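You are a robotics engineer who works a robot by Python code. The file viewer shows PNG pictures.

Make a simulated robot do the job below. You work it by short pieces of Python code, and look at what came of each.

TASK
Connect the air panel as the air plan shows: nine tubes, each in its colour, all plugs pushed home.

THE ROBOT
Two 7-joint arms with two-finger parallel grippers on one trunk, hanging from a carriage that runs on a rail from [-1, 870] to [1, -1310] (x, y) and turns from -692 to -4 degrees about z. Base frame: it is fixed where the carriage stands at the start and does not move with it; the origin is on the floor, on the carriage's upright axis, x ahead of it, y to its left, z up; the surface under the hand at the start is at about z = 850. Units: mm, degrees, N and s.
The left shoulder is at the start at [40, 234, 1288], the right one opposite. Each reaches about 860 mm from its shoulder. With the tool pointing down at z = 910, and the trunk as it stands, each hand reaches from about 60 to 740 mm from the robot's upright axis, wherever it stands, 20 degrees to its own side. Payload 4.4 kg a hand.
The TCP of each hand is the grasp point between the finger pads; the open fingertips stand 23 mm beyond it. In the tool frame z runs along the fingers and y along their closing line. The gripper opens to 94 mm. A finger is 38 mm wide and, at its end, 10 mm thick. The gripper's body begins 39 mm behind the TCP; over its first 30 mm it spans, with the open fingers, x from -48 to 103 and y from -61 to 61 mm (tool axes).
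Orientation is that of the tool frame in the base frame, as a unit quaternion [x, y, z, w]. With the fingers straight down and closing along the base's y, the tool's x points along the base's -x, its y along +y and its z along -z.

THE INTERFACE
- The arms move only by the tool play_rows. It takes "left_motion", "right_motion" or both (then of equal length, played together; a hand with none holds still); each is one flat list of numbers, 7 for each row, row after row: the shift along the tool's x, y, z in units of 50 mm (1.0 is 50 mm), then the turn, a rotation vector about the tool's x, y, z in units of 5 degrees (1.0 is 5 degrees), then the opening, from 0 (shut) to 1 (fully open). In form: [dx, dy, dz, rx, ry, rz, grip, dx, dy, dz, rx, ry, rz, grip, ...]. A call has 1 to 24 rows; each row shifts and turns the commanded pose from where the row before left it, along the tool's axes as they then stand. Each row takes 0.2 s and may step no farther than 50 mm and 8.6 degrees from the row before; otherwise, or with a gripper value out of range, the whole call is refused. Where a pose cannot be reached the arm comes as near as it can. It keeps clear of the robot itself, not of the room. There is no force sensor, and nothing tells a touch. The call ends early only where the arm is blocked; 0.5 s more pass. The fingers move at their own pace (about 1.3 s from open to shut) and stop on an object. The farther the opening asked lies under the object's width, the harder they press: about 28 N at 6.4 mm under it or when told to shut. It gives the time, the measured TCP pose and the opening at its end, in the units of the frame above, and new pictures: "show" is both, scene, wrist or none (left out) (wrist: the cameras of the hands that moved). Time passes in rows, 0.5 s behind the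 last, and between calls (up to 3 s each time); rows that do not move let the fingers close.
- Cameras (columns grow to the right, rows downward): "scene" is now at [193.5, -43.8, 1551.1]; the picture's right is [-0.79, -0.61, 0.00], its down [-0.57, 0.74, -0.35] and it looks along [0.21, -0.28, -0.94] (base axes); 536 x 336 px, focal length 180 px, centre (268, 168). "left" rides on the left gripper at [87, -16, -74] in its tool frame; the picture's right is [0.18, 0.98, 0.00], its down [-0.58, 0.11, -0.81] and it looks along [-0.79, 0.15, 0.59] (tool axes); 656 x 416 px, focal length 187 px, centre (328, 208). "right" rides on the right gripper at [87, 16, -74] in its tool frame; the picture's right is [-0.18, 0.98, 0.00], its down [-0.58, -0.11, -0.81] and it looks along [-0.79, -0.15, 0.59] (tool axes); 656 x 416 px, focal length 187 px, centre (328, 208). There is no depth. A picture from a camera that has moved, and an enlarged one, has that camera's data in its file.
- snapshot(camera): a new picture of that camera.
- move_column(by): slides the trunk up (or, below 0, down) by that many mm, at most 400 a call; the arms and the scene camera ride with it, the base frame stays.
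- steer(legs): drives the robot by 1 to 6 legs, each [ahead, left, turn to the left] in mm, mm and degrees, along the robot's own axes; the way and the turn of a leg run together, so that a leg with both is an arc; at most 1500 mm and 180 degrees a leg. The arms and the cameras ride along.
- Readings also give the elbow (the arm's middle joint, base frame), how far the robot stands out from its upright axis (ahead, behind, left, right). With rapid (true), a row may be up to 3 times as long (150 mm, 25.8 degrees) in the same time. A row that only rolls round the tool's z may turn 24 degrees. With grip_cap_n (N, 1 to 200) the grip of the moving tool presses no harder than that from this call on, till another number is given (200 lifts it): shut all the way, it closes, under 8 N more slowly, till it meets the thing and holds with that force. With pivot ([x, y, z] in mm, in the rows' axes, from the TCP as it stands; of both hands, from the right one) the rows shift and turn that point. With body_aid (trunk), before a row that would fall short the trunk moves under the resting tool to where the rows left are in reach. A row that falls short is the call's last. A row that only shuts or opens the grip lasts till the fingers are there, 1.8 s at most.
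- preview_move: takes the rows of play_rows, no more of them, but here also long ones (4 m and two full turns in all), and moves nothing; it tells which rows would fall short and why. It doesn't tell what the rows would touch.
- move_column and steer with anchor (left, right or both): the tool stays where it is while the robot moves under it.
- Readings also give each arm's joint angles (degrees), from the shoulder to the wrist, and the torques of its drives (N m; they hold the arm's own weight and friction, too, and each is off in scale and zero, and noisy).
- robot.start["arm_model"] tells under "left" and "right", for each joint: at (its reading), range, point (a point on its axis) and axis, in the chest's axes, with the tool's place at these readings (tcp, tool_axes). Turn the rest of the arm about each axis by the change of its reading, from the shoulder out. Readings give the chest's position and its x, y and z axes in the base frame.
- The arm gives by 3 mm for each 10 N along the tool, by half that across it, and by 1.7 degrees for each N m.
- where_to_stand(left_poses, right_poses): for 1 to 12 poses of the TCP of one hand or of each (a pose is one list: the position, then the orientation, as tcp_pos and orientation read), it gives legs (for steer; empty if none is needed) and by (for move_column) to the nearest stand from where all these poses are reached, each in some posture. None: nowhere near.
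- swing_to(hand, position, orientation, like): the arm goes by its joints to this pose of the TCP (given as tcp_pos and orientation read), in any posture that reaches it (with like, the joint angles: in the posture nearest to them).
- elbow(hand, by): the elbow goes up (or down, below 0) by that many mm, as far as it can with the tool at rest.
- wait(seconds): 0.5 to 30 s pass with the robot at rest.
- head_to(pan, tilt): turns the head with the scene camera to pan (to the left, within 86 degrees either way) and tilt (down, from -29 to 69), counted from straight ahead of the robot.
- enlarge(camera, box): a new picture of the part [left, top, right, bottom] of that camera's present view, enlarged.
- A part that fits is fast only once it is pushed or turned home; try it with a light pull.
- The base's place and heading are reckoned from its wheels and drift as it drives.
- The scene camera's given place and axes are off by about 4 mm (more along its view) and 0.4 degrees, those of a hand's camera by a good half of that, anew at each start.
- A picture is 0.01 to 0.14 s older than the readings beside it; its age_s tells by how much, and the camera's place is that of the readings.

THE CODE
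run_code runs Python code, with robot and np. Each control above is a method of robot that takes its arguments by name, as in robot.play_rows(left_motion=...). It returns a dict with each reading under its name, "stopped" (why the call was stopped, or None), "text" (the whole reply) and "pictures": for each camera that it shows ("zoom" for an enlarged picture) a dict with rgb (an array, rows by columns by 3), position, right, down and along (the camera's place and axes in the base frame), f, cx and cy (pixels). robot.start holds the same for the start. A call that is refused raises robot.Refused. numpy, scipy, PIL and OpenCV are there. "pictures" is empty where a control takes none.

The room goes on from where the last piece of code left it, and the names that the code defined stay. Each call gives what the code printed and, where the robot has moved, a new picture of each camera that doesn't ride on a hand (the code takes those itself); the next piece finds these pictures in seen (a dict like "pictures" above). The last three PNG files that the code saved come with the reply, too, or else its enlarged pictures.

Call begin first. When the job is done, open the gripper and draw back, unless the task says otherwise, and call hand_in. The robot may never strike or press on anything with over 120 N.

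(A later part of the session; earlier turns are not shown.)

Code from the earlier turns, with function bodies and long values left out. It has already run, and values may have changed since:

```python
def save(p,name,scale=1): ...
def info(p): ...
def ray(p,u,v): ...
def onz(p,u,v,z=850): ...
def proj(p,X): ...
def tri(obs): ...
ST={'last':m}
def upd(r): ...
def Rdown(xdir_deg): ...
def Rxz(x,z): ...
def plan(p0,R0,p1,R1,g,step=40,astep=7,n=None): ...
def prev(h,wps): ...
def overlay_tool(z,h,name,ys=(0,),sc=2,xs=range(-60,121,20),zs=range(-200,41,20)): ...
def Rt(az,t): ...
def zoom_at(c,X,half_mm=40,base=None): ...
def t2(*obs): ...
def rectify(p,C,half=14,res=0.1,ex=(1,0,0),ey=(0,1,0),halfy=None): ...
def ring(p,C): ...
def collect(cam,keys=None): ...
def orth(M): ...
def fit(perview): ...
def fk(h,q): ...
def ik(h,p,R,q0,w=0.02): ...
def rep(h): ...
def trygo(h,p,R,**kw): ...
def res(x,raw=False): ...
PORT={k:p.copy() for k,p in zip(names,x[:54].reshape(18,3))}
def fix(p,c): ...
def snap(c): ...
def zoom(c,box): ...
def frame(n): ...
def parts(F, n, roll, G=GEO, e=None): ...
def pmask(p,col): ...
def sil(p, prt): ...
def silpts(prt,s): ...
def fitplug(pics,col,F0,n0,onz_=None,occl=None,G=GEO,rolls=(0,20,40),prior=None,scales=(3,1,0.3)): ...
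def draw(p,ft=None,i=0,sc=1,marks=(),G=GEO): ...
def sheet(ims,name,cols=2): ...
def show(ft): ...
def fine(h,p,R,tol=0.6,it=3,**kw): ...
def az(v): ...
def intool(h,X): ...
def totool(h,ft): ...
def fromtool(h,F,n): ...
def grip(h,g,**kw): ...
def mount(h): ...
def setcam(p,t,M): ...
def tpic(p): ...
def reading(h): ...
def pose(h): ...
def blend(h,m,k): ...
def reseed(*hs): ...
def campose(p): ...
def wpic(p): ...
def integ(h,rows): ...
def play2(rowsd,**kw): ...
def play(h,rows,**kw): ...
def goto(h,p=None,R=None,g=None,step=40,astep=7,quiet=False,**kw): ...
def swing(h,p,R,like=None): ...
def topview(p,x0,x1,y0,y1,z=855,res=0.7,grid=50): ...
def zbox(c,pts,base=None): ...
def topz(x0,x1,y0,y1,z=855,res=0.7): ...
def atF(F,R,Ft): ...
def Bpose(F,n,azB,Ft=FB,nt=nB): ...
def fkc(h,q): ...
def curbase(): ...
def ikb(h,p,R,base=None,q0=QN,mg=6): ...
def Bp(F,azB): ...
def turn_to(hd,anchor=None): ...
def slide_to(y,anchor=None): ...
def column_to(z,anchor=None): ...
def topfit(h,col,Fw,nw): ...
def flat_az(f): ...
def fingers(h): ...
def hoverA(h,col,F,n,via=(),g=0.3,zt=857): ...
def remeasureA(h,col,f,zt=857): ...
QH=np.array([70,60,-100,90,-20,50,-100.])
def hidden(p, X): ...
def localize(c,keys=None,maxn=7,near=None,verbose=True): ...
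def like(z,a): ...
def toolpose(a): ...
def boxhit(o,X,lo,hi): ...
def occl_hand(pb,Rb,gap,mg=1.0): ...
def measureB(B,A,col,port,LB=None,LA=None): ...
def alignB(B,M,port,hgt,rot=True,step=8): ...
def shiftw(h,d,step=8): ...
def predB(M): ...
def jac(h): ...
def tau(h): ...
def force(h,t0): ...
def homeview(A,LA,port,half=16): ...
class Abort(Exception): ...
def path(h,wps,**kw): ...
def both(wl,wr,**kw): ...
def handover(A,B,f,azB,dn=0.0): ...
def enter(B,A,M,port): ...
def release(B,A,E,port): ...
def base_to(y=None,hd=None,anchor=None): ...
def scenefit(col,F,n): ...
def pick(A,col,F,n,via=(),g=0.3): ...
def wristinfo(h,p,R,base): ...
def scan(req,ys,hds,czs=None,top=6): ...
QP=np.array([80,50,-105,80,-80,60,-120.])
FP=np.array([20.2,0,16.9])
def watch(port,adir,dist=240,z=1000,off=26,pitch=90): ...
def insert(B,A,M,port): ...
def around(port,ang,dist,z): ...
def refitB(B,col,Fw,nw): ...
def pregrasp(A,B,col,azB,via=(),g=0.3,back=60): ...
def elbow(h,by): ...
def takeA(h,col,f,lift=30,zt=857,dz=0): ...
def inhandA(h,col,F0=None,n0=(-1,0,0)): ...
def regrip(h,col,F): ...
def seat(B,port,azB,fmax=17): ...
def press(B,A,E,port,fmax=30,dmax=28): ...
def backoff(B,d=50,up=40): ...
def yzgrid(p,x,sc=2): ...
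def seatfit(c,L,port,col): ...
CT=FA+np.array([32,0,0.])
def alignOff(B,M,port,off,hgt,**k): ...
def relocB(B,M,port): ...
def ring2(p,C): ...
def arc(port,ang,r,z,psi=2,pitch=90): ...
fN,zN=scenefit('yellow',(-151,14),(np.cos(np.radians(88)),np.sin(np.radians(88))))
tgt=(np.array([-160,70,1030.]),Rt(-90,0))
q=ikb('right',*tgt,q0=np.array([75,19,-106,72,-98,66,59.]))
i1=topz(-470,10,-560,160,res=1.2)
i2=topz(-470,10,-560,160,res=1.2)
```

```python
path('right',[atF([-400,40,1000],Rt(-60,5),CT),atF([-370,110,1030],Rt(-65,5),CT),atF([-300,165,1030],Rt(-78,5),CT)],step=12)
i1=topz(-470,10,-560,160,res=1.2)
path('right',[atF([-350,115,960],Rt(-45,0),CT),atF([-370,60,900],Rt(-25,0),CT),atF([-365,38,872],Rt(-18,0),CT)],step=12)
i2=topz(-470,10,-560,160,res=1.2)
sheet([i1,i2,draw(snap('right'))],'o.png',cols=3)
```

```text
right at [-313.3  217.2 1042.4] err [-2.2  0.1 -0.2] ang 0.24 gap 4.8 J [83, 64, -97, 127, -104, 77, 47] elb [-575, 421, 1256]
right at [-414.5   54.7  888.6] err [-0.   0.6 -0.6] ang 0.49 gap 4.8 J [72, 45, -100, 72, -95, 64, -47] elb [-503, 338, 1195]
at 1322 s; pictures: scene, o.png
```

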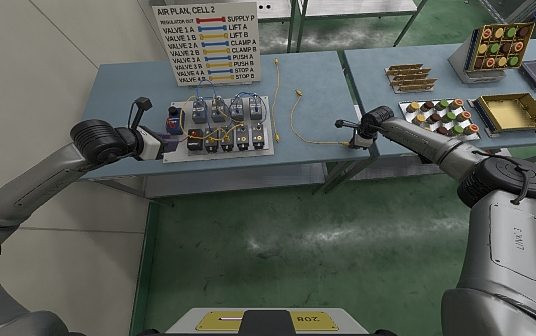

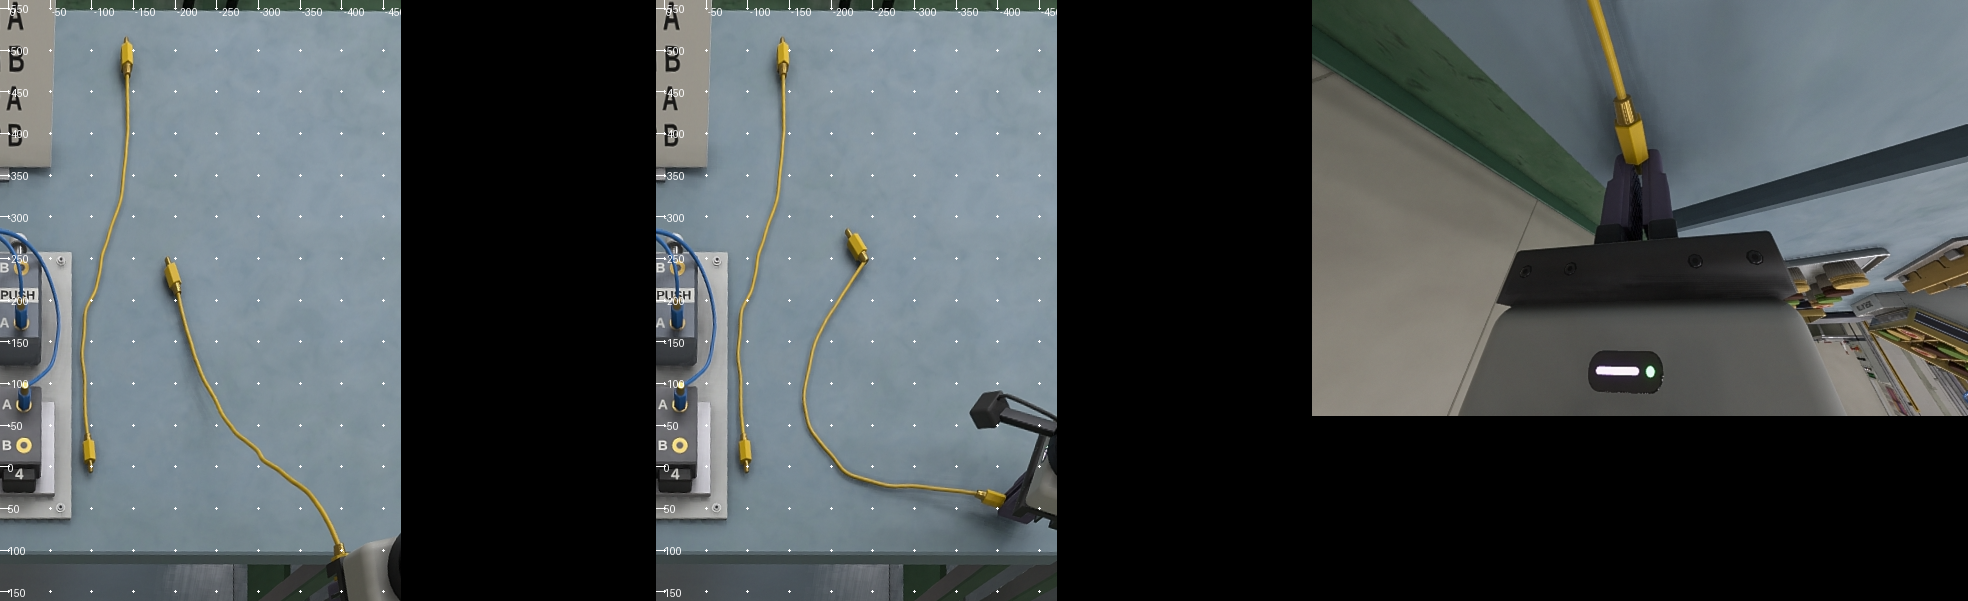

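```python
R=pose('right')[1]; p=pose('right')[0]
path('right',[(np.array([p[0],p[1]-6,875.5]),Rt(-14,0))],step=5)
grip('right',0.14); a1=draw(snap('right')); grip('right',0.3); a2=draw(snap('right'))
p,R=pose('right'); path('right',[(p+[0,0,40],R),(p+[60,-60,170],Rt(10,5))],step=25)
i2=topz(-470,10,-560,160,res=1.2)
sheet([i2,a1,a2],'o.png',cols=3)
```

```text
right at [-414.3   47.5  875.6] err [ 0.2 -0.9  0.1] ang 0.28 gap 4.8 J [71, 43, -100, 69, -94, 63, -53] elb [-497, 326, 1183]
right gap 12.8 None
right gap 27.6 None
right at [-353.6  -11.6 1046.6] err [0.8 0.2 1.1] ang 0.25 gap 27.6 J [85, 38, -94, 68, -85, 79, -76] elb [-476, 289, 1256]
at 1327 s; pictures: scene, o.png
```

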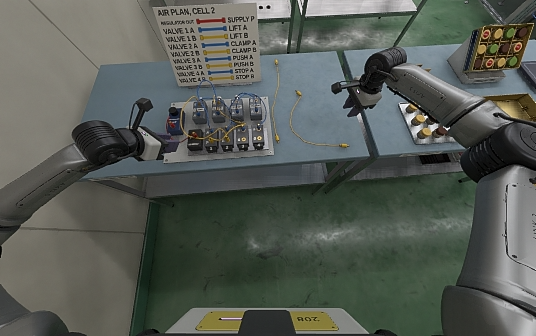

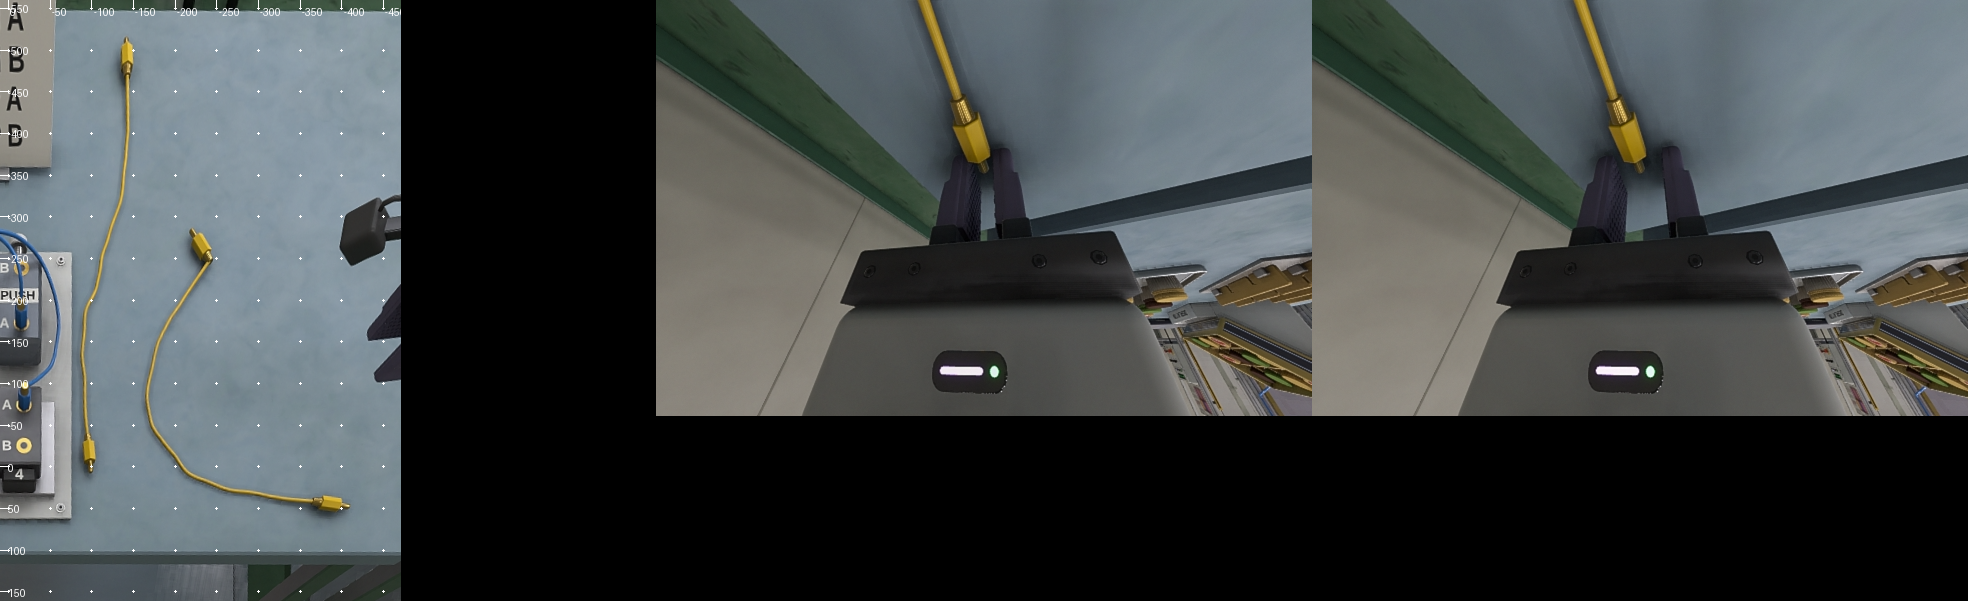

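```python
fF,zF=scenefit('yellow',(-224,-275),(np.cos(np.radians(-55)),np.sin(np.radians(-55))))
Rp=Rdown(az(-fF['n'])); Tp=fF['F']-Rp.apply(FP); print(az(-fF['n']))
C1=np.array([-165,-300,1005.]); pH,RH=atF(C1,Rt(12,90),CT); pB,RB=Bp(C1-[0,0,32],126)
o=scan([('right',Tp,Rp,QP)],[100,160,220,280],[-100,-90,-80,-70,-60,-50],top=5)
o=scan([('right',pH,RH,QH),('left',pB,RB,QH)],[100,160,220,280],[-110,-100,-90,-80,-70],top=4)
sheet([draw(zF,fF)],'o.png')
```

```text
scene {'F': array([-224.85, -271.84,  857.  ]), 'n': array([ 0.493, -0.87 , -0.005]), 'roll': 25.0, 'rms': 0.266, 'N': [115]}
119.53211124554971
39 [ 100.  -90. 1286.] [  70.   48. -110.  115. -119.   66. -133.]
39 [ 160.  -70. 1286.] [  68.   69. -110.  118. -120.   59. -131.]
39 [ 220.  -50. 1286.] [  61.   91. -110.  118. -118.   47. -132.]
36 [ 160.  -80. 1286.] [  69.   57. -107.  112. -116.   63. -136.]
36 [ 220.  -60. 1286.] [  66.   79. -108.  114. -115.   54. -136.]
35 [ 100. -100. 1286.] [  60.   41. -101.   85.   -6.   64. -125.] [  79.   12. -100.   90.  -69.   60.  -66.]
30 [ 100. -110. 1286.] [  62.   28. -101.   75.   -9.   70. -120.] [ 79.  25. -99. 100. -72.  57. -59.]
28 [ 160. -100. 1286.] [  62.   34. -101.   71.   -4.   72. -123.] [ 80.  10. -99.  78. -63.  65. -77.]
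23 [ 100.  -90. 1286.] [  58.   54. -102.   93.   -1.   60. -131.] [  79.   -0. -100.   81.  -66.   65.  -72.]
at 1327 s; pictures: o.png
```

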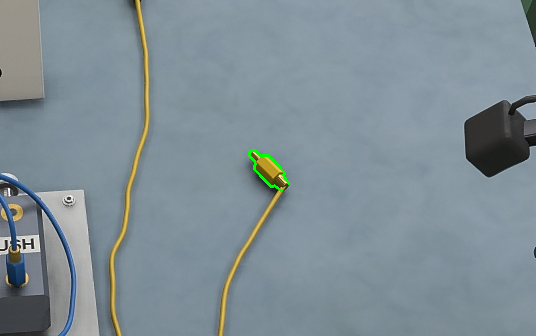

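```python
path('left',[(np.array([330,170,1170.]),Rt(200,30)),(np.array([330,170,1190.]),Rt(165,25))],step=40)
path('right',[(np.array([-250,170,1100.]),Rt(70,5))],step=40)
base_to(140,-90)
rep('left'); rep('right')
fF,zF=scenefit('yellow',fF['F'],fF['n'])
fA=pick('right','yellow',fF['F'],fF['n'],via=[(np.array([-220,-290,1020.]),Rt(105,0))])
```

```text
left at [ 331.2  167.5 1189.5] err [ 1.2 -2.5 -0.5] ang 0.36 gap 25.8 J [56, 75, -41, 115, -67, 95, -59] elb [576, 403, 1236]
right at [-249.9  171.1 1099.6] err [ 0.1  1.1 -0.4] ang 0.2 gap 27.6 J [89, 49, -93, 116, -87, 87, -98] elb [-525, 339, 1280]
slide [ 146.5  -94.9 1284.3] None [331.0, -286.3, 1189.8] [-250.2, -283.6, 1100.7]
turn [ 146.5  -90.  1284.3] None [367.7, -255.5, 1189.1] [-210.9, -304.6, 1101.1]
left [367.7, -255.5, 1189.1] [0.087, 0.972, 0.02, -0.217] J [54.6, 75.9, -40.1, 115.5, -68.2, 95.4, -59.7] elb [591.2, 3.4, 1238.5] gap 25.8 stop None
right [-210.9, -304.6, 1101.1] [0.794, 0.606, 0.034, -0.029] J [89.3, 49.7, -93.0, 115.9, -87.0, 88.0, -98.6] elb [-499.7, -161.1, 1279.3] gap 27.6 stop None
scene {'F': array([-223.6 , -271.85,  857.  ]), 'n': array([ 0.504, -0.864, -0.001]), 'roll': 36.7, 'rms': 0.28, 'N': [134]}
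right at [-213.3 -288.4  894. ] err [ 0.1  0.9 -1.9] ang 0.42 gap 27.6 J [71, 46, -104, 109, -112, 68, -141] elb [-483, -156, 1185]
hover {'F': array([-223.41, -273.22,  856.97]), 'n': array([ 0.509, -0.861, -0.002]), 'roll': 36.5, 'rms': 0.192, 'N': [123]} shift [ 0.2 -1.4 -0. ]
right at [-212.8 -292.3  883.8] err [ 0.3 -1.7  0.9] ang 0.33 gap 27.6 J [71, 45, -104, 108, -113, 68, -141] elb [-483, -156, 1178]
remeasure {'F': array([-222.7 , -272.66,  856.95]), 'n': array([ 0.508, -0.861, -0.003]), 'roll': 36.7, 'rms': 0.201, 'N': [121]} shift [ 0.7  0.6 -0. ]
right at [-212.7 -290.5  873.5] err [-0.3 -0.4 -0.4] ang 0.17 gap 27.6 J [70, 45, -105, 108, -113, 67, -141] elb [-481, -160, 1170]
z error -0.2
right gap 4.7 None
right at [-217.1 -283.4  904.5] err [-0.6 -0.2  0.6] ang 0.22 gap 4.7 J [72, 47, -104, 112, -111, 70, -140] elb [-491, -152, 1184]
inhand A {'F': array([19.31,  0.21, 17.34]), 'n': array([-1.   , -0.003, -0.017]), 'roll': 31.4, 'rms': 0.168, 'N': [96]}
at 1342 s; pictures: scene, o.png
```

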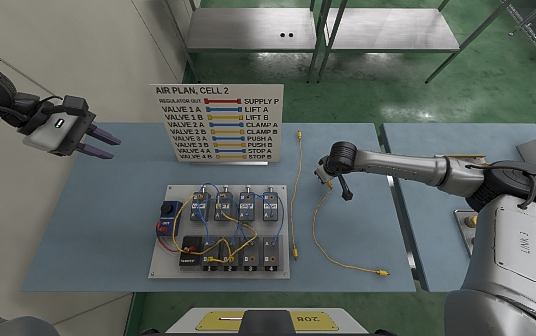

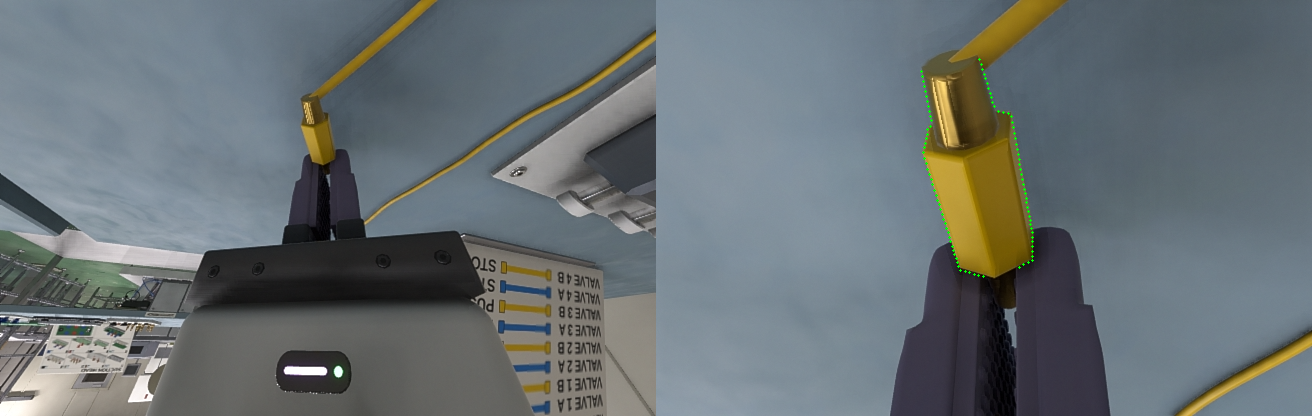

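```python
C1=np.array([-160,-310,1005.])
path('right',[atF([-200,-295,950],Rt(110,0),CT),atF(C1,Rt(90,5),CT),atF(C1,Rt(55,35),CT),atF(C1,Rt(25,70),CT),atF(C1,Rt(12,90),CT)],step=15)
base_to(None,-101,anchor='right')
i2=topz(-470,10,-560,160,res=1.2)
sheet([i2,draw(snap('right'))],'o.png'); rep('left')
```

```text
right at [-176.3 -313.8  951.9] err [ 0.5 -0.2 -1.1] ang 0.1 gap 4.7 J [41, 46, -69, 82, -22, 68, -111] elb [-487, -83, 1075]
turn [ 146.8 -101.  1278.9] None [284.7, -317.6, 1190.0] [-177.7, -313.4, 952.9]
left [284.7, -317.6, 1190.0] [0.179, 0.959, 0.041, -0.214] J [56.9, 76.1, -41.7, 115.3, -67.5, 95.6, -59.4] elb [553.5, -110.6, 1236.8] gap 25.8 stop None
at 1351 s; pictures: scene, o.png
```

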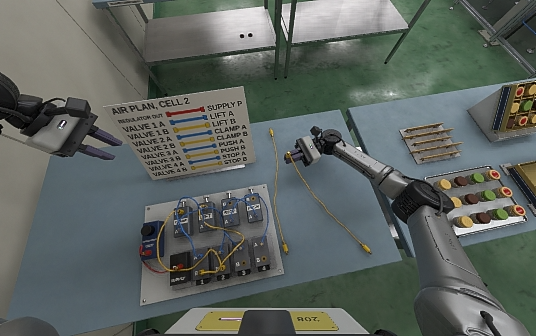

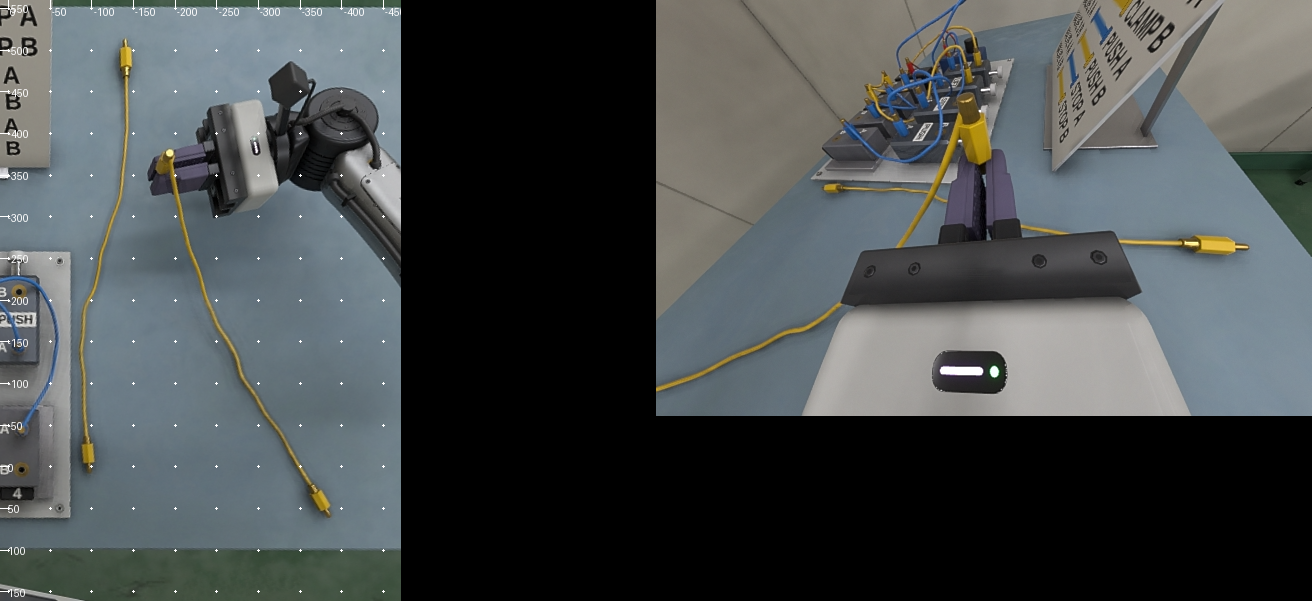

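```python
azB=124
via=[(np.array([100,-310,1190.]),Rt(145,28)),(np.array([-90,-350,1110.]),Rt(128,34))]
fH=pregrasp('right','left','yellow',azB,via=via,back=50)
```

```text
inhand A {'F': array([19.84,  0.27, 17.33]), 'n': array([-1.   ,  0.002,  0.002]), 'roll': 34.5, 'rms': 0.224, 'N': [96]}
left at [-129.9 -354.1 1007.6] err [ 0.5  0.  -0.4] ang 0.25 gap 27.7 J [61, 11, -65, 74, -88, 91, -77] elb [204, -272, 1110]
refit {'F': array([-159.93, -309.2 ,  972.42]), 'n': array([-0.004, -0.001, -1.   ]), 'roll': 18.8, 'rms': 0.147, 'N': [68]} shift [ 0.2  0.6 -0. ]
at 1355 s; pictures: scene, o.png
```

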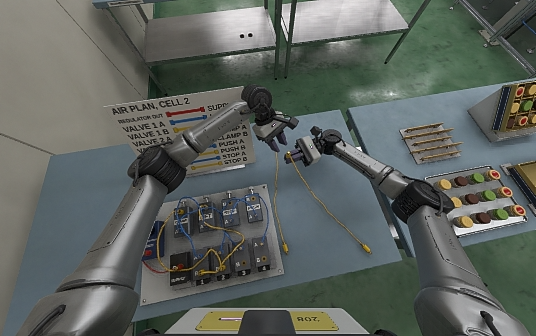

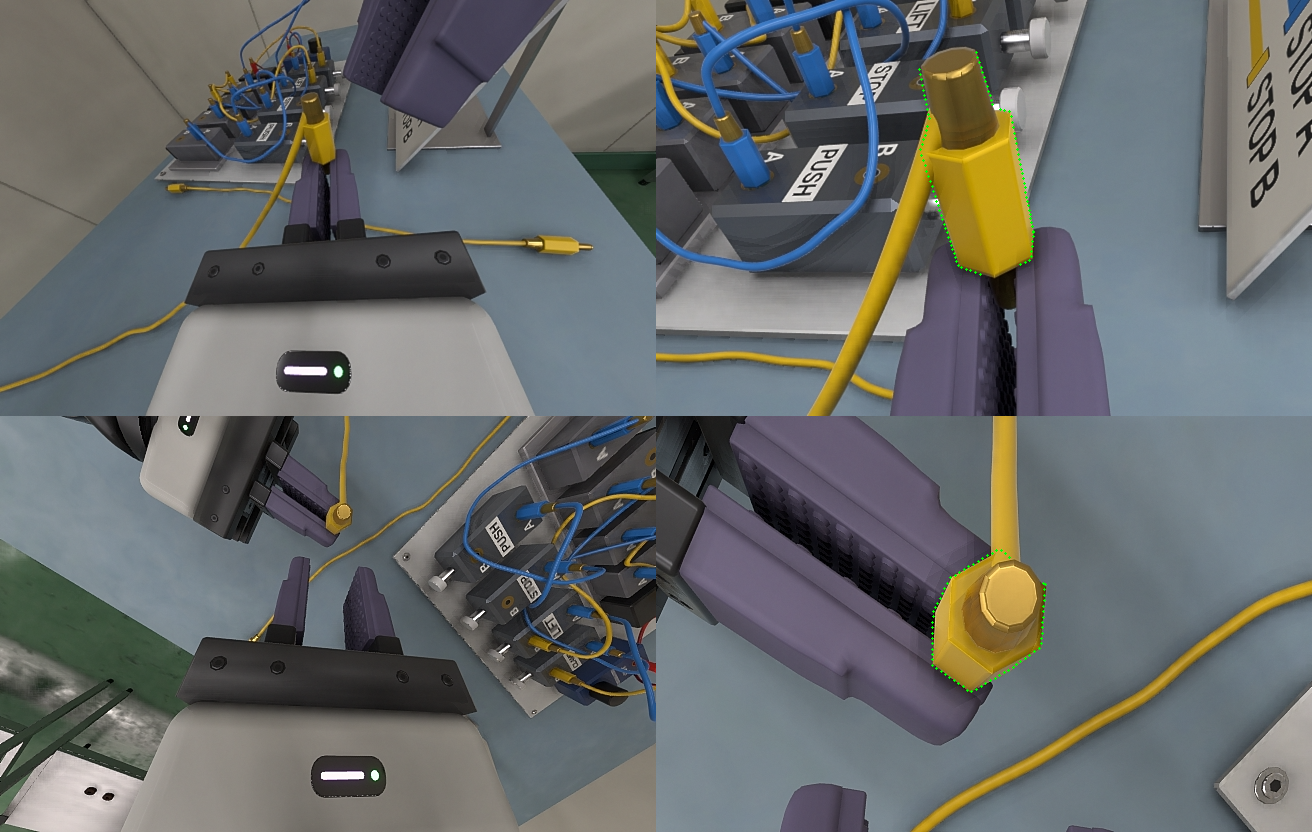

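```python
im=handover('right','left',fH,azB,dn=0.8)
path('right',[(np.array([-290,-340,1000.]),Rt(12,88))],step=30)
path('left',[Bp(np.array([-140,-290,1060.]),124)],step=15)
base_to(200,-100,anchor='both')
path('left',[Bp(np.array([-50,-255,1075.]),126),Bp(np.array([70,-250,1060.]),126)],step=15)
i2=topz(-420,260,-400,160,res=1.0)
sheet([i2,draw(snap('right')),draw(snap('left'))],'o.png')
```

```text
left at [-159.2 -312.5 1004.3] err [-1.4 -0.3 -0.6] ang 0.13 gap 27.7 J [59, 9, -66, 80, -90, 89, -71] elb [194, -264, 1096]
left gap 13.8 None
right gap 27.7 None
right at [-225.6 -323.5  949.1] err [ 0.4 -0.1  0.7] ang 0.26 gap 27.7 J [49, 33, -72, 65, -25, 81, -109] elb [-463, -64, 1070]
right at [-289.4 -339.8  999.9] err [ 0.6  0.2 -0.1] ang 0.16 gap 27.7 J [54, 37, -70, 63, -25, 88, -105] elb [-491, -62, 1100]
left at [-139.  -293.5 1094.2] err [-1.  -0.5  1. ] ang 0.29 gap 13.8 J [64, 13, -62, 91, -84, 93, -60] elb [217, -284, 1130]
slide [ 199.2 -101.  1278.6] None [-139.6, -294.4, 1093.4] [-288.9, -341.2, 998.9]
turn [ 199.3 -100.  1278.6] None [-140.1, -294.5, 1093.1] [-288.9, -341.1, 998.8]
left at [  73.3 -252.4 1092.5] err [ 1.2  0.5 -0.7] ang 0.13 gap 13.8 J [57, 41, -55, 108, -75, 97, -69] elb [400, -181, 1134]
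at 1371 s; pictures: scene, o.png
```

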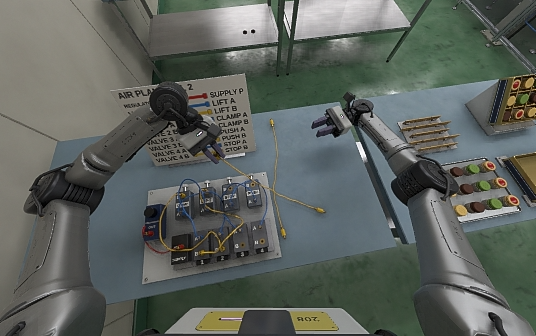

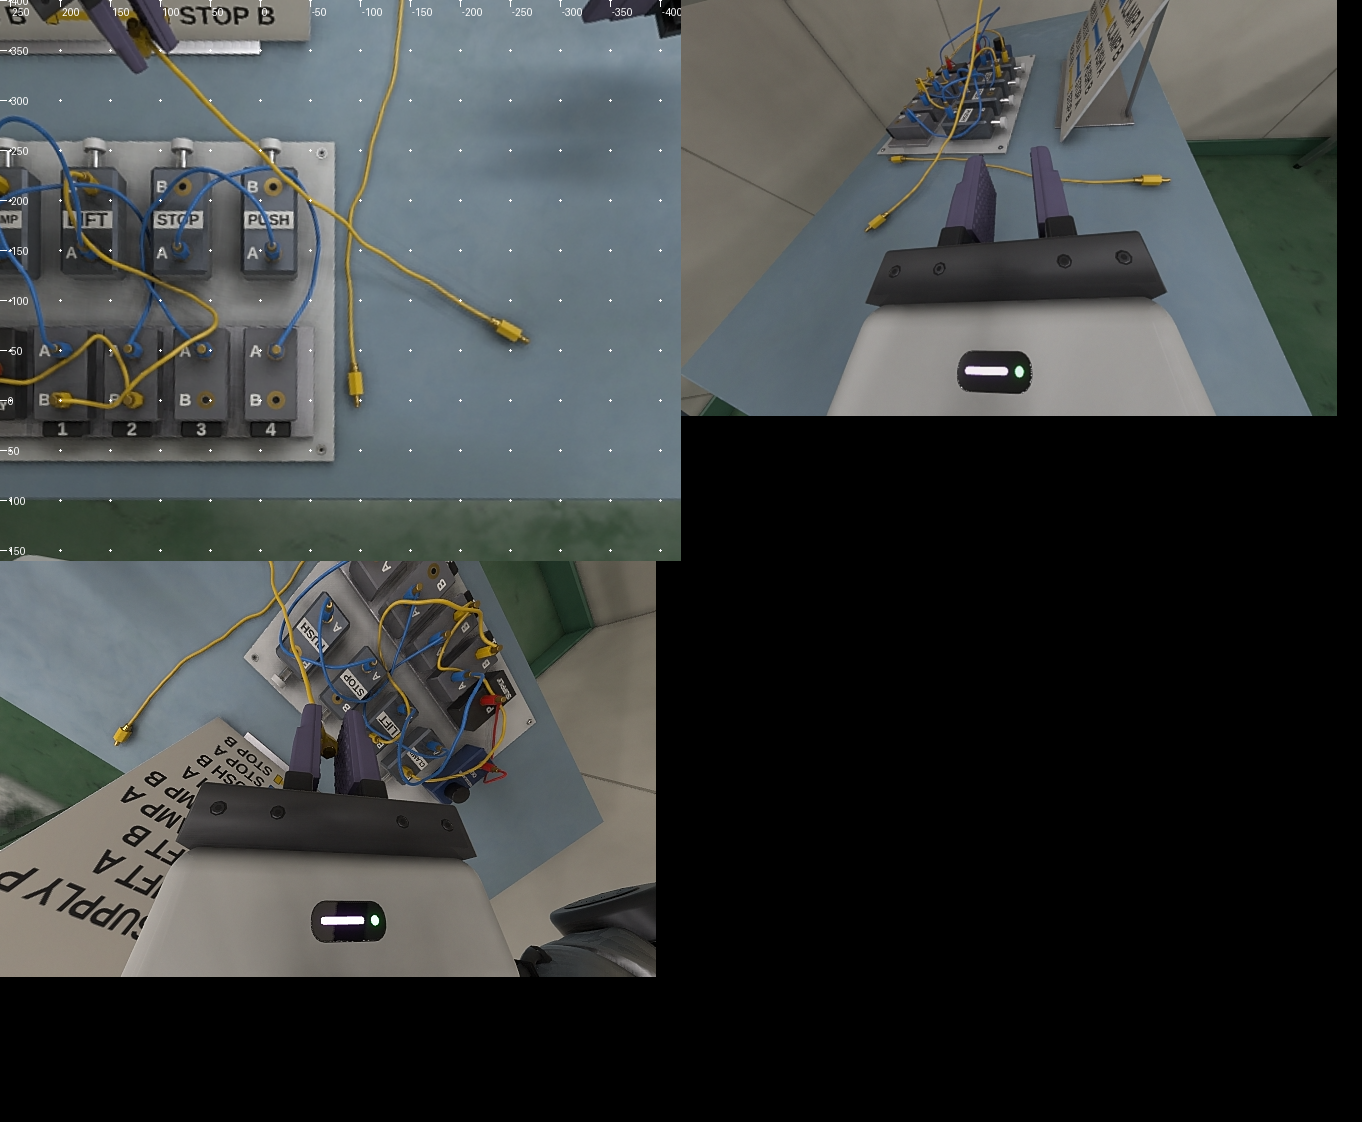

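```python
port='SB'; pA,RA=watch(port,192,200,1000,0); print(pA)
path('right',[(pA,RA)],step=30)
pB,RB=Bp(PORT[port]+[14,-52,23],126)
path('left',[(pB+[0,-5,70],RB),(pB,RB)],step=15)
LB,_=localize('left',near=PORT[port],maxn=5); LA,_=localize('right',near=PORT[port],maxn=5)
M=measureB('left','right','yellow',port,LB,LA)
sheet([draw(snap('right')),draw(snap('left')),draw(zoom_at('right',PORT[port]+[0,-20,40],80)),draw(M['za'],M['f'])],'o.png')
```

```text
[-142.509 -246.682  980.   ]
right at [-142.3 -244.7  979.3] err [ 0.2  2.  -0.7] ang 0.34 gap 27.7 J [47, 34, -71, 82, -28, 66, -102] elb [-465, -9, 1063]
left at [  86.6 -257.6  953.2] err [ 0.5 -1.1  0.9] ang 0.2 gap 13.8 J [46, 41, -60, 100, -86, 89, -83] elb [410, -142, 1083]
localize left ['SB', 'PB'] corr [-0.59 -0.86  0.09  0.01 -0.01 -0.01] res 0.0
localize right ['SB', '3B', '4B'] corr [-1.9   0.92 -0.62 -0.06  0.1   0.02] res 0.06
plug {'F': array([  83.34, -254.73,  920.06]), 'n': array([ 0.015, -0.025, -1.   ]), 'roll': -12.8, 'rms': 0.309, 'N': [54]}
 in tool [-15.4   0.   29.6] alpha 36.8  tip-port [ 13.6  -53.54  10.97] F-port [ 13.4  -53.21  23.96]
at 1375 s; pictures: scene, o.png
```

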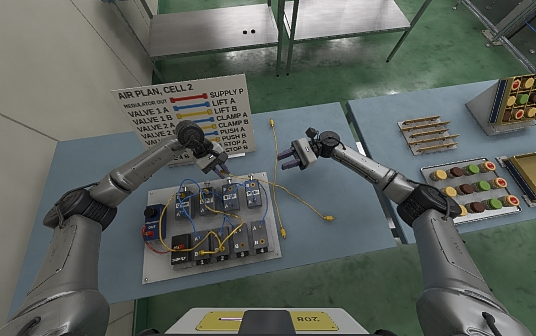

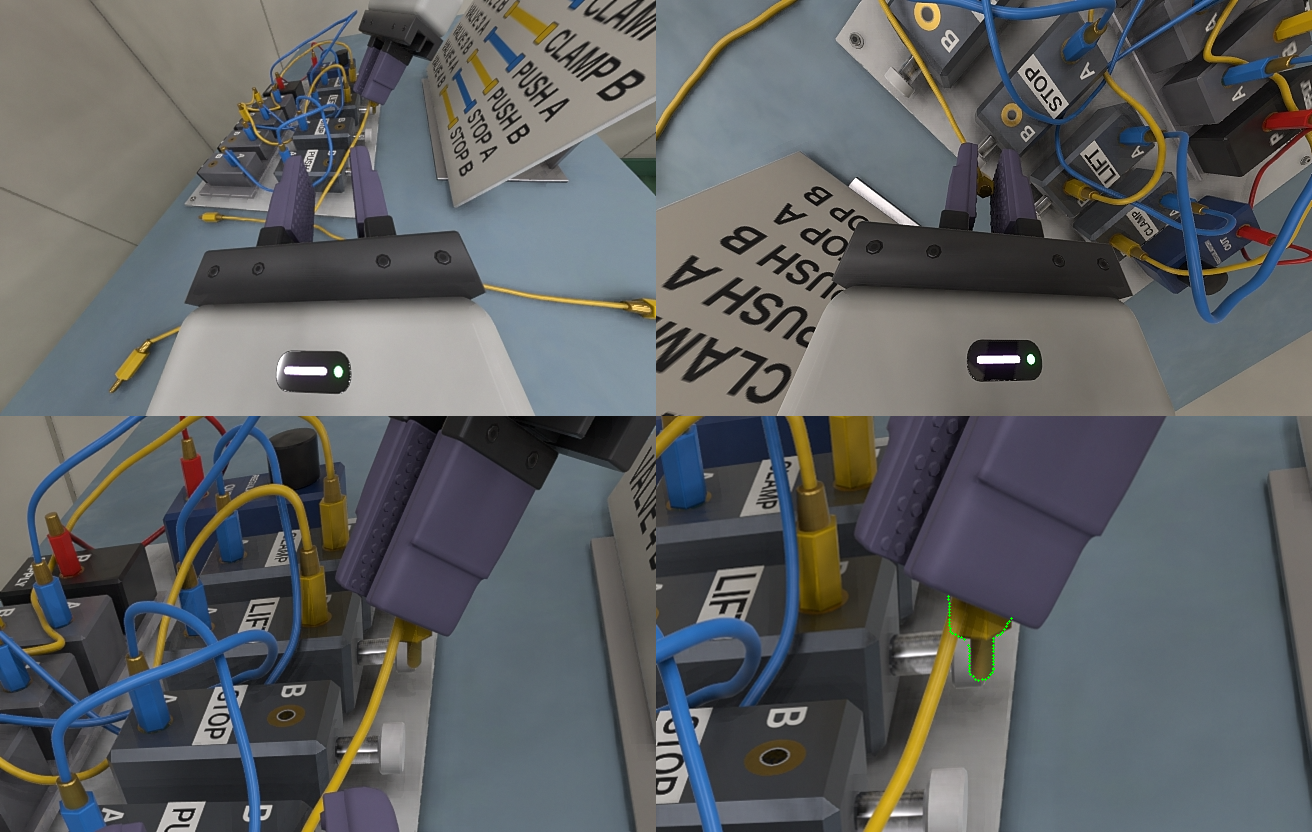

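```python
ST['corrB']=np.array([-0.59,-0.86,0.09])
alignOff('left',M,port,(10,-25),24,step=8,rot=False); M=relocB('left',M,port)
alignOff('left',M,port,(-4,4),22,step=6,rot=False); M=relocB('left',M,port)
alignOff('left',M,port,(0,0),8,step=6,rot=False); M=relocB('left',M,port)
M1=M; M=measureB('left','right','yellow',port,M['LB'],None)
sheet([draw(snap('right')),draw(snap('left')),draw(M['za']),draw(M['za'],M['f'],marks=[PORT[port]])],'o.png')
```

```text
localize left ['SB', 'PB'] corr [-0.67 -0.57  0.12  0.01  0.   -0.05] res 0.010000000000000002
tip-port [ 10.2  -25.07  23.84]
localize left ['PB'] corr [-0.62 -0.32  0.01  0.   -0.01 -0.  ] res 0.0
tip-port [-4.01  3.98 21.94]
localize left ['PB'] corr [-0.95 -0.21  0.02  0.01 -0.01 -0.  ] res 0.0
tip-port [-0.44  0.1   8.53]
localize right ['PB', '3B', '4B'] corr [-2.12  0.43 -0.61 -0.07  0.12  0.04] res 0.020000000000000004
plug {'F': array([  69.85, -201.82,  917.46]), 'n': array([-0.005,  0.001, -1.   ]), 'roll': 18.3, 'rms': 0.285, 'N': [47]}
 in tool [-16.3   0.   29.2] alpha 34.8  tip-port [-0.16 -0.28  8.37] F-port [-0.09 -0.3  21.37]
at 1379 s; pictures: scene, o.png
```

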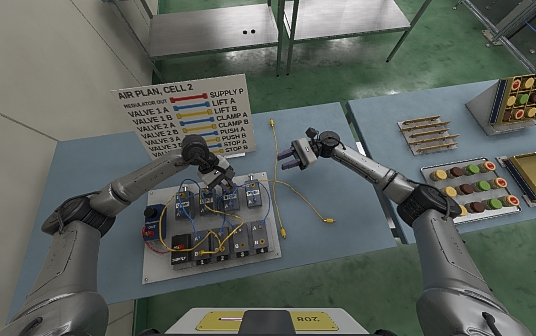

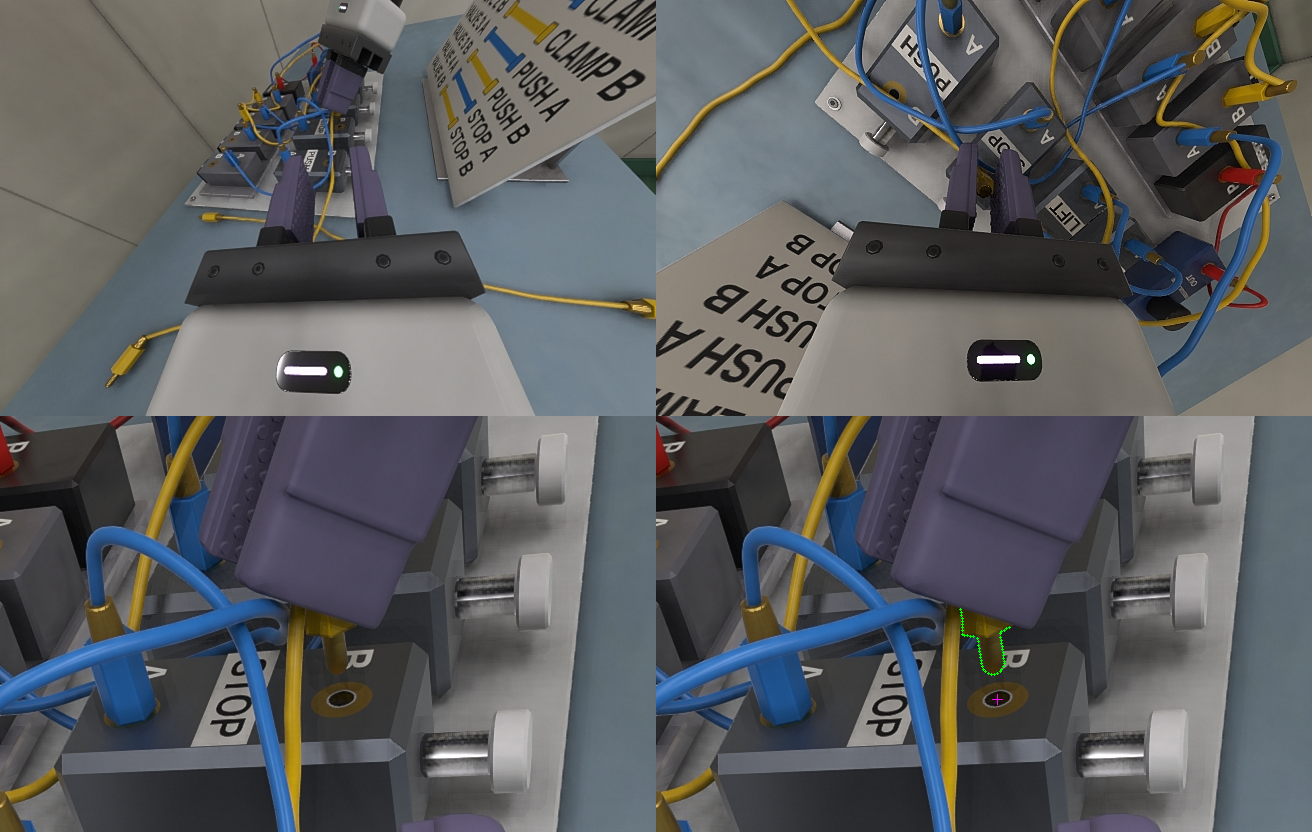

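```python
M['nt']=(M['nt']+M1['nt'])/2; M['nt']/=np.linalg.norm(M['nt']); tipT=M['Rb'].inv().apply(M['tip']-M['pb']); M['Ft']=tipT-13*M['nt']
insert('left','right',M,port)
```

```text
localize left ['PB'] corr [-1.3  -0.42  0.03  0.01 -0.01 -0.01] res 0.0
tip-port [-0.1   0.08  4.05] n [ 0.003 -0.002 -1.   ]
after 8 mm: dz -6.9 F [-2.7  1.2  2.6]
press [(5, -10.1, 10.2), (8, -13.2, 8.7), (11, -14.0, 13.8), (13, -14.0, 20.0)]
pull [(0.0, -1.7), (0.0, -4.5)]
last press 0.0 [-1.3  6.2 20.1]
relaxed [-3.9  0.3 -1.5]
left gap 25.7 None
left at [ 101.3 -245.5  970.2] err [ 0.7 -0.1  0. ] ang 0.16 gap 25.7 J [46, 44, -58, 104, -84, 90, -82] elb [424, -137, 1090]
at 1390 s; pictures: scene, o.png
```

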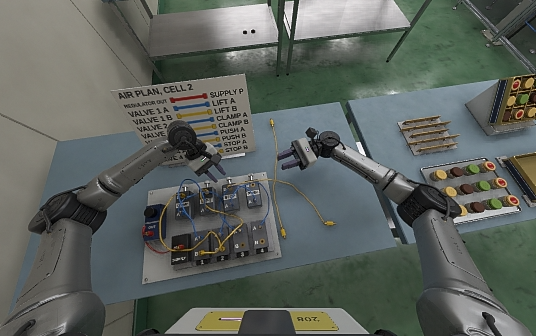

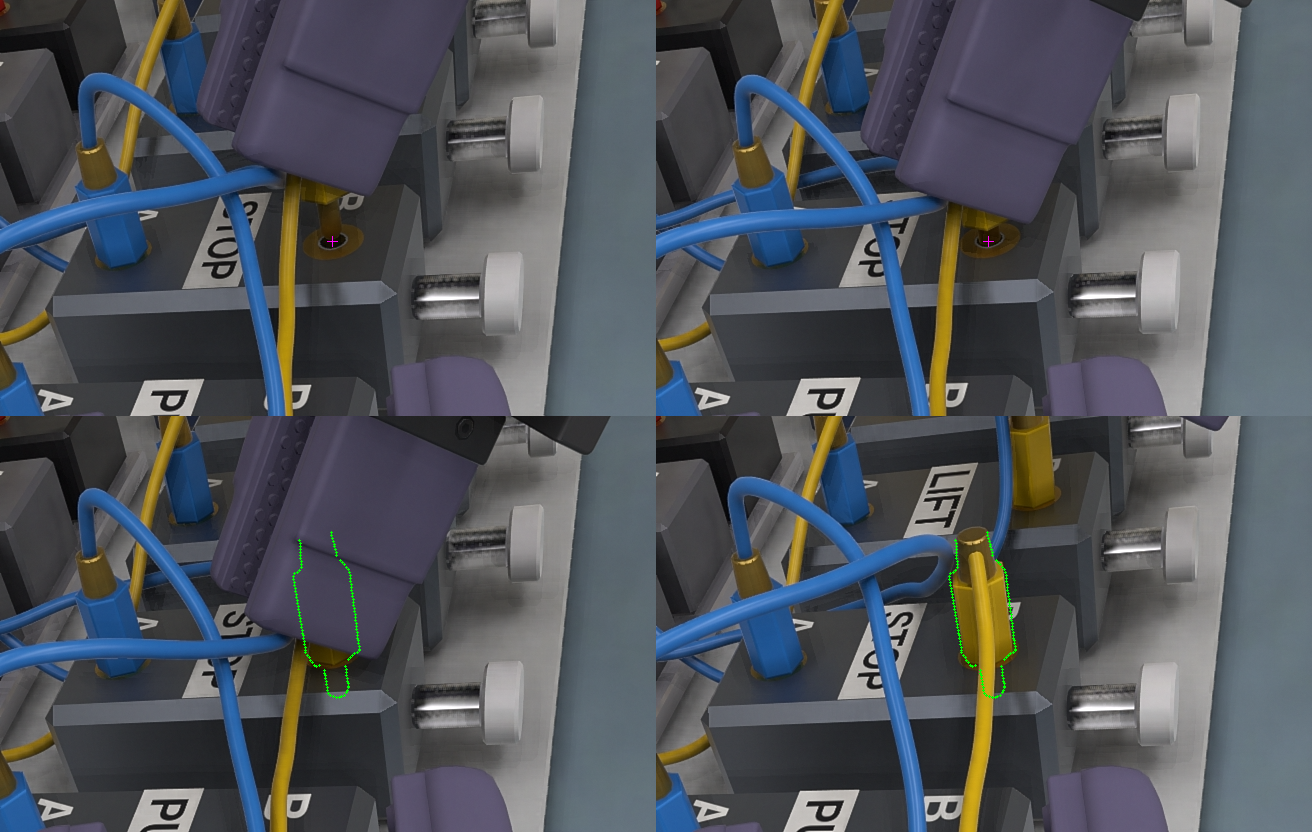

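```python
path('left',[(np.array([125,-280,1000.]),Rt(126,35)),(np.array([160,-310,1120.]),Rt(130,35)),(np.array([360,-240,1170.]),Rt(175,35))],step=40)
path('right',[(np.array([-260,-250,1040.]),Rt(0,70)),(np.array([-300,-200,1040.]),Rt(-30,25))],step=30)
base_to(480,-100)
rep('left');rep('right')
i2=topz(-420,260,-400,160,res=1.0); i2.save('t.png')
fN,zN=scenefit('yellow',(-283,-22),(np.cos(np.radians(135)),np.sin(np.radians(135))))
sheet([draw(zN,fN)],'o.png'); print(az(-fN['n']))
```

```text
left at [ 361.4 -241.3 1169.2] err [ 1.4 -1.3 -0.8] ang 0.28 gap 25.7 J [43, 95, -42, 113, -53, 75, -69] elb [591, 47, 1305]
right at [-301.5 -201.3 1039.7] err [-1.5 -1.3 -0.3] ang 0.59 gap 27.7 J [81, 62, -95, 121, -95, 55, -12] elb [-586, 62, 1246]
slide [ 478.5 -100.1 1278.7] None [360.5, 37.4, 1169.8] [-302.8, 77.0, 1040.7]
left [360.5, 37.4, 1169.8] [0.045, 0.952, 0.015, -0.301] J [43.2, 95.2, -42.4, 113.9, -53.6, 75.3, -69.4] elb [589.3, 323.5, 1307.3] gap 25.7 stop None
right [-302.8, 77.0, 1040.7] [0.943, -0.252, 0.21, 0.06] J [81.2, 62.6, -95.8, 121.5, -95.9, 55.7, -12.2] elb [-586.0, 342.8, 1245.7] gap 27.7 stop None
scene {'F': array([-280.82,  -15.28,  857.  ]), 'n': array([-0.98 ,  0.201, -0.003]), 'roll': 84.0, 'rms': 0.252, 'N': [129]}
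-11.618851512245154
at 1399 s; pictures: scene, t.png, o.png
```

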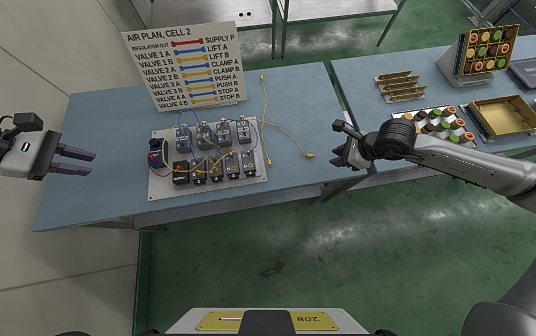

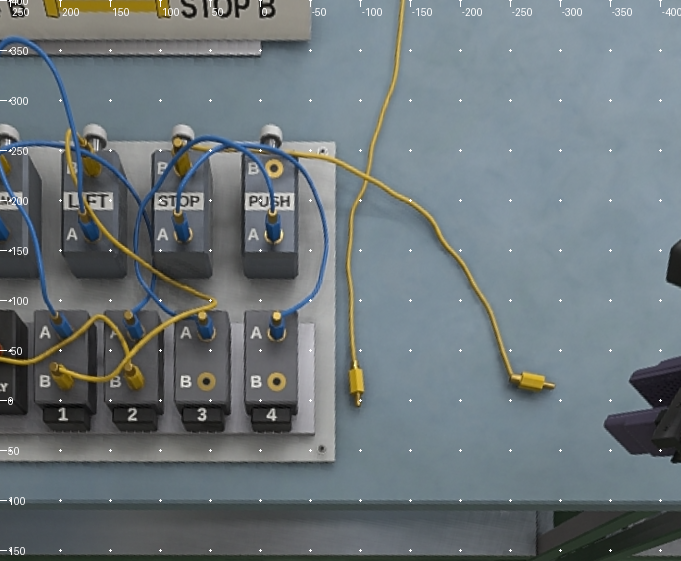

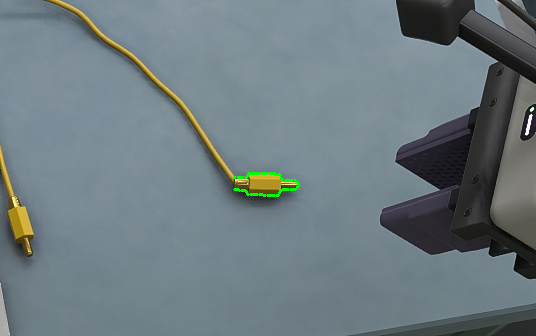

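```python
fA=pick('right','yellow',fN['F'],fN['n'])
path('right',[atF([-235,-15,960],Rt(-25,10),CT),atF([-215,0,1040],Rt(-25,40),CT)],step=15)
sheet([draw(snap('right')),draw(zoom_at('scene',[-120,-80,950],170))],'o2.png')
```

```text
right at [-299.3   -9.7  893.9] err [ 1.3  1.5 -2. ] ang 0.29 gap 27.7 J [75, 37, -105, 89, -101, 66, -32] elb [-489, 215, 1193]
hover {'F': array([-282.35,  -17.07,  856.96]), 'n': array([-0.979,  0.203, -0.002]), 'roll': 29.0, 'rms': 0.187, 'N': [124]} shift [-1.5 -1.8 -0. ]
right at [-301.8  -12.5  883.6] err [0.3 0.5 0.7] ang 0.57 gap 27.7 J [74, 36, -105, 87, -102, 65, -33] elb [-486, 214, 1187]
remeasure {'F': array([-281.93,  -16.26,  856.95]), 'n': array([-0.978,  0.207, -0.003]), 'roll': 26.9, 'rms': 0.201, 'N': [120]} shift [ 0.4  0.8 -0. ]
right at [-300.1  -12.2  875.3] err [ 1.6 -0.1  1.4] ang 0.28 gap 27.7 J [73, 35, -105, 85, -102, 64, -33] elb [-484, 210, 1182]
z error 0.2
right gap 4.7 None
right at [-295.2  -16.3  904.1] err [-1.3 -2.6  0.2] ang 0.28 gap 4.7 J [76, 36, -104, 89, -101, 67, -32] elb [-486, 214, 1198]
inhand A {'F': array([19.37,  0.28, 17.07]), 'n': array([-1.   , -0.005,  0.003]), 'roll': 18.5, 'rms': 0.172, 'N': [96]}
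right at [-262.2   21.2 1020.7] err [-1.1 -0.3  0.9] ang 0.43 gap 4.7 J [72, 55, -90, 110, -87, 42, -27] elb [-564, 307, 1208]
at 1407 s; pictures: scene, o.png, o2.png
```

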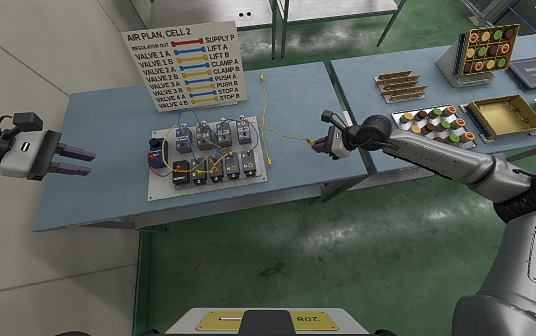

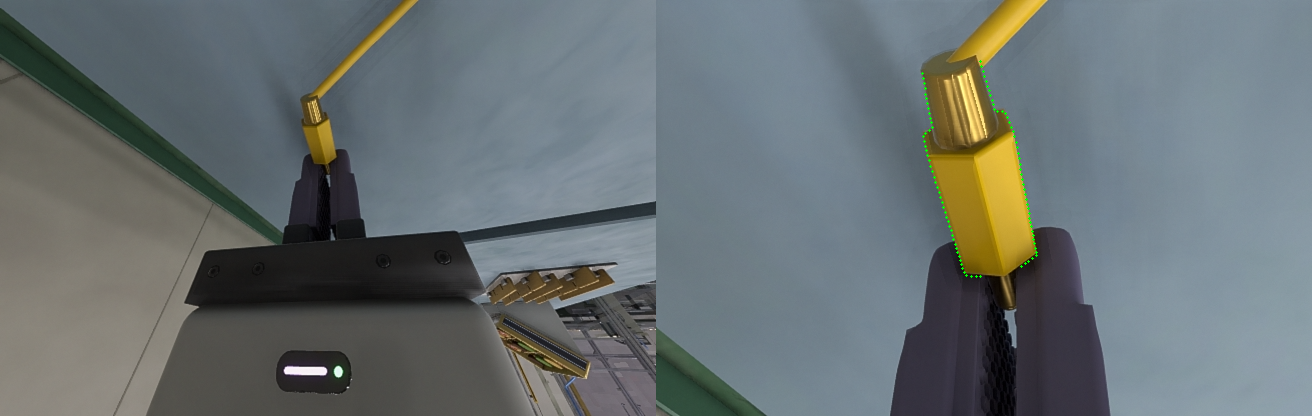

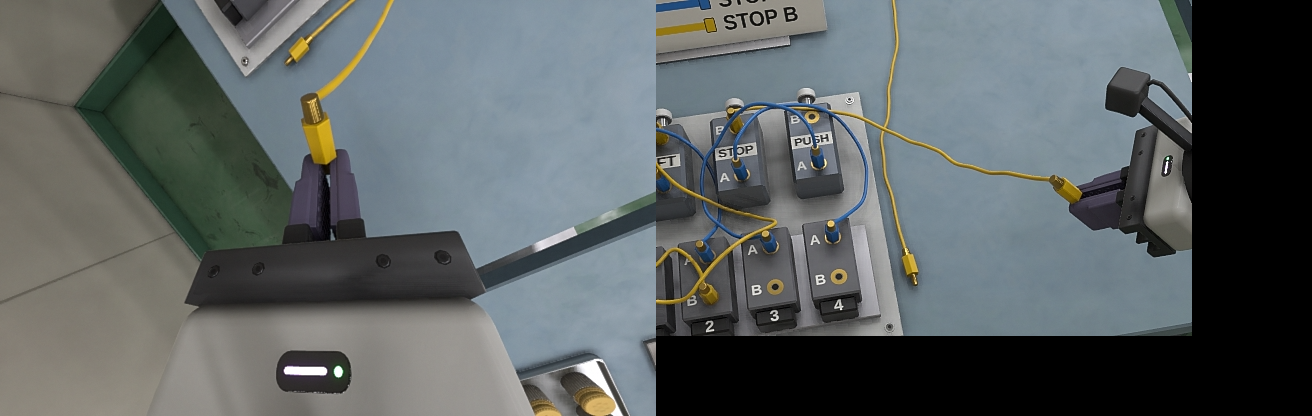

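```python
port='SB'
p,R=pose('right'); print(np.linalg.norm(p+R.apply(CT)-PORT[port]-[0,0,32]))
path('right',[arc(port,143,355,1090,-20,70)],step=15)
ims=[draw(snap('right'))]
path('right',[arc(port,128,360,1100,-12,80)],step=15)
ims+=[draw(snap('right')),draw(zoom_at('scene',[-40,-70,980],170))]
sheet(ims,'o.png')
```

```text
367.0514915994829
right at [-244.6   23.1 1046.9] err [ 0.9 -0.6 -0.1] ang 0.18 gap 4.7 J [52, 56, -70, 107, -50, 34, -69] elb [-562, 346, 1146]
right at [-176.2   88.3 1050.5] err [ 0.9  0.7 -1.3] ang 0.38 gap 4.7 J [43, 54, -66, 116, -44, 31, -80] elb [-551, 363, 1112]
at 1410 s; pictures: scene, o.png
```

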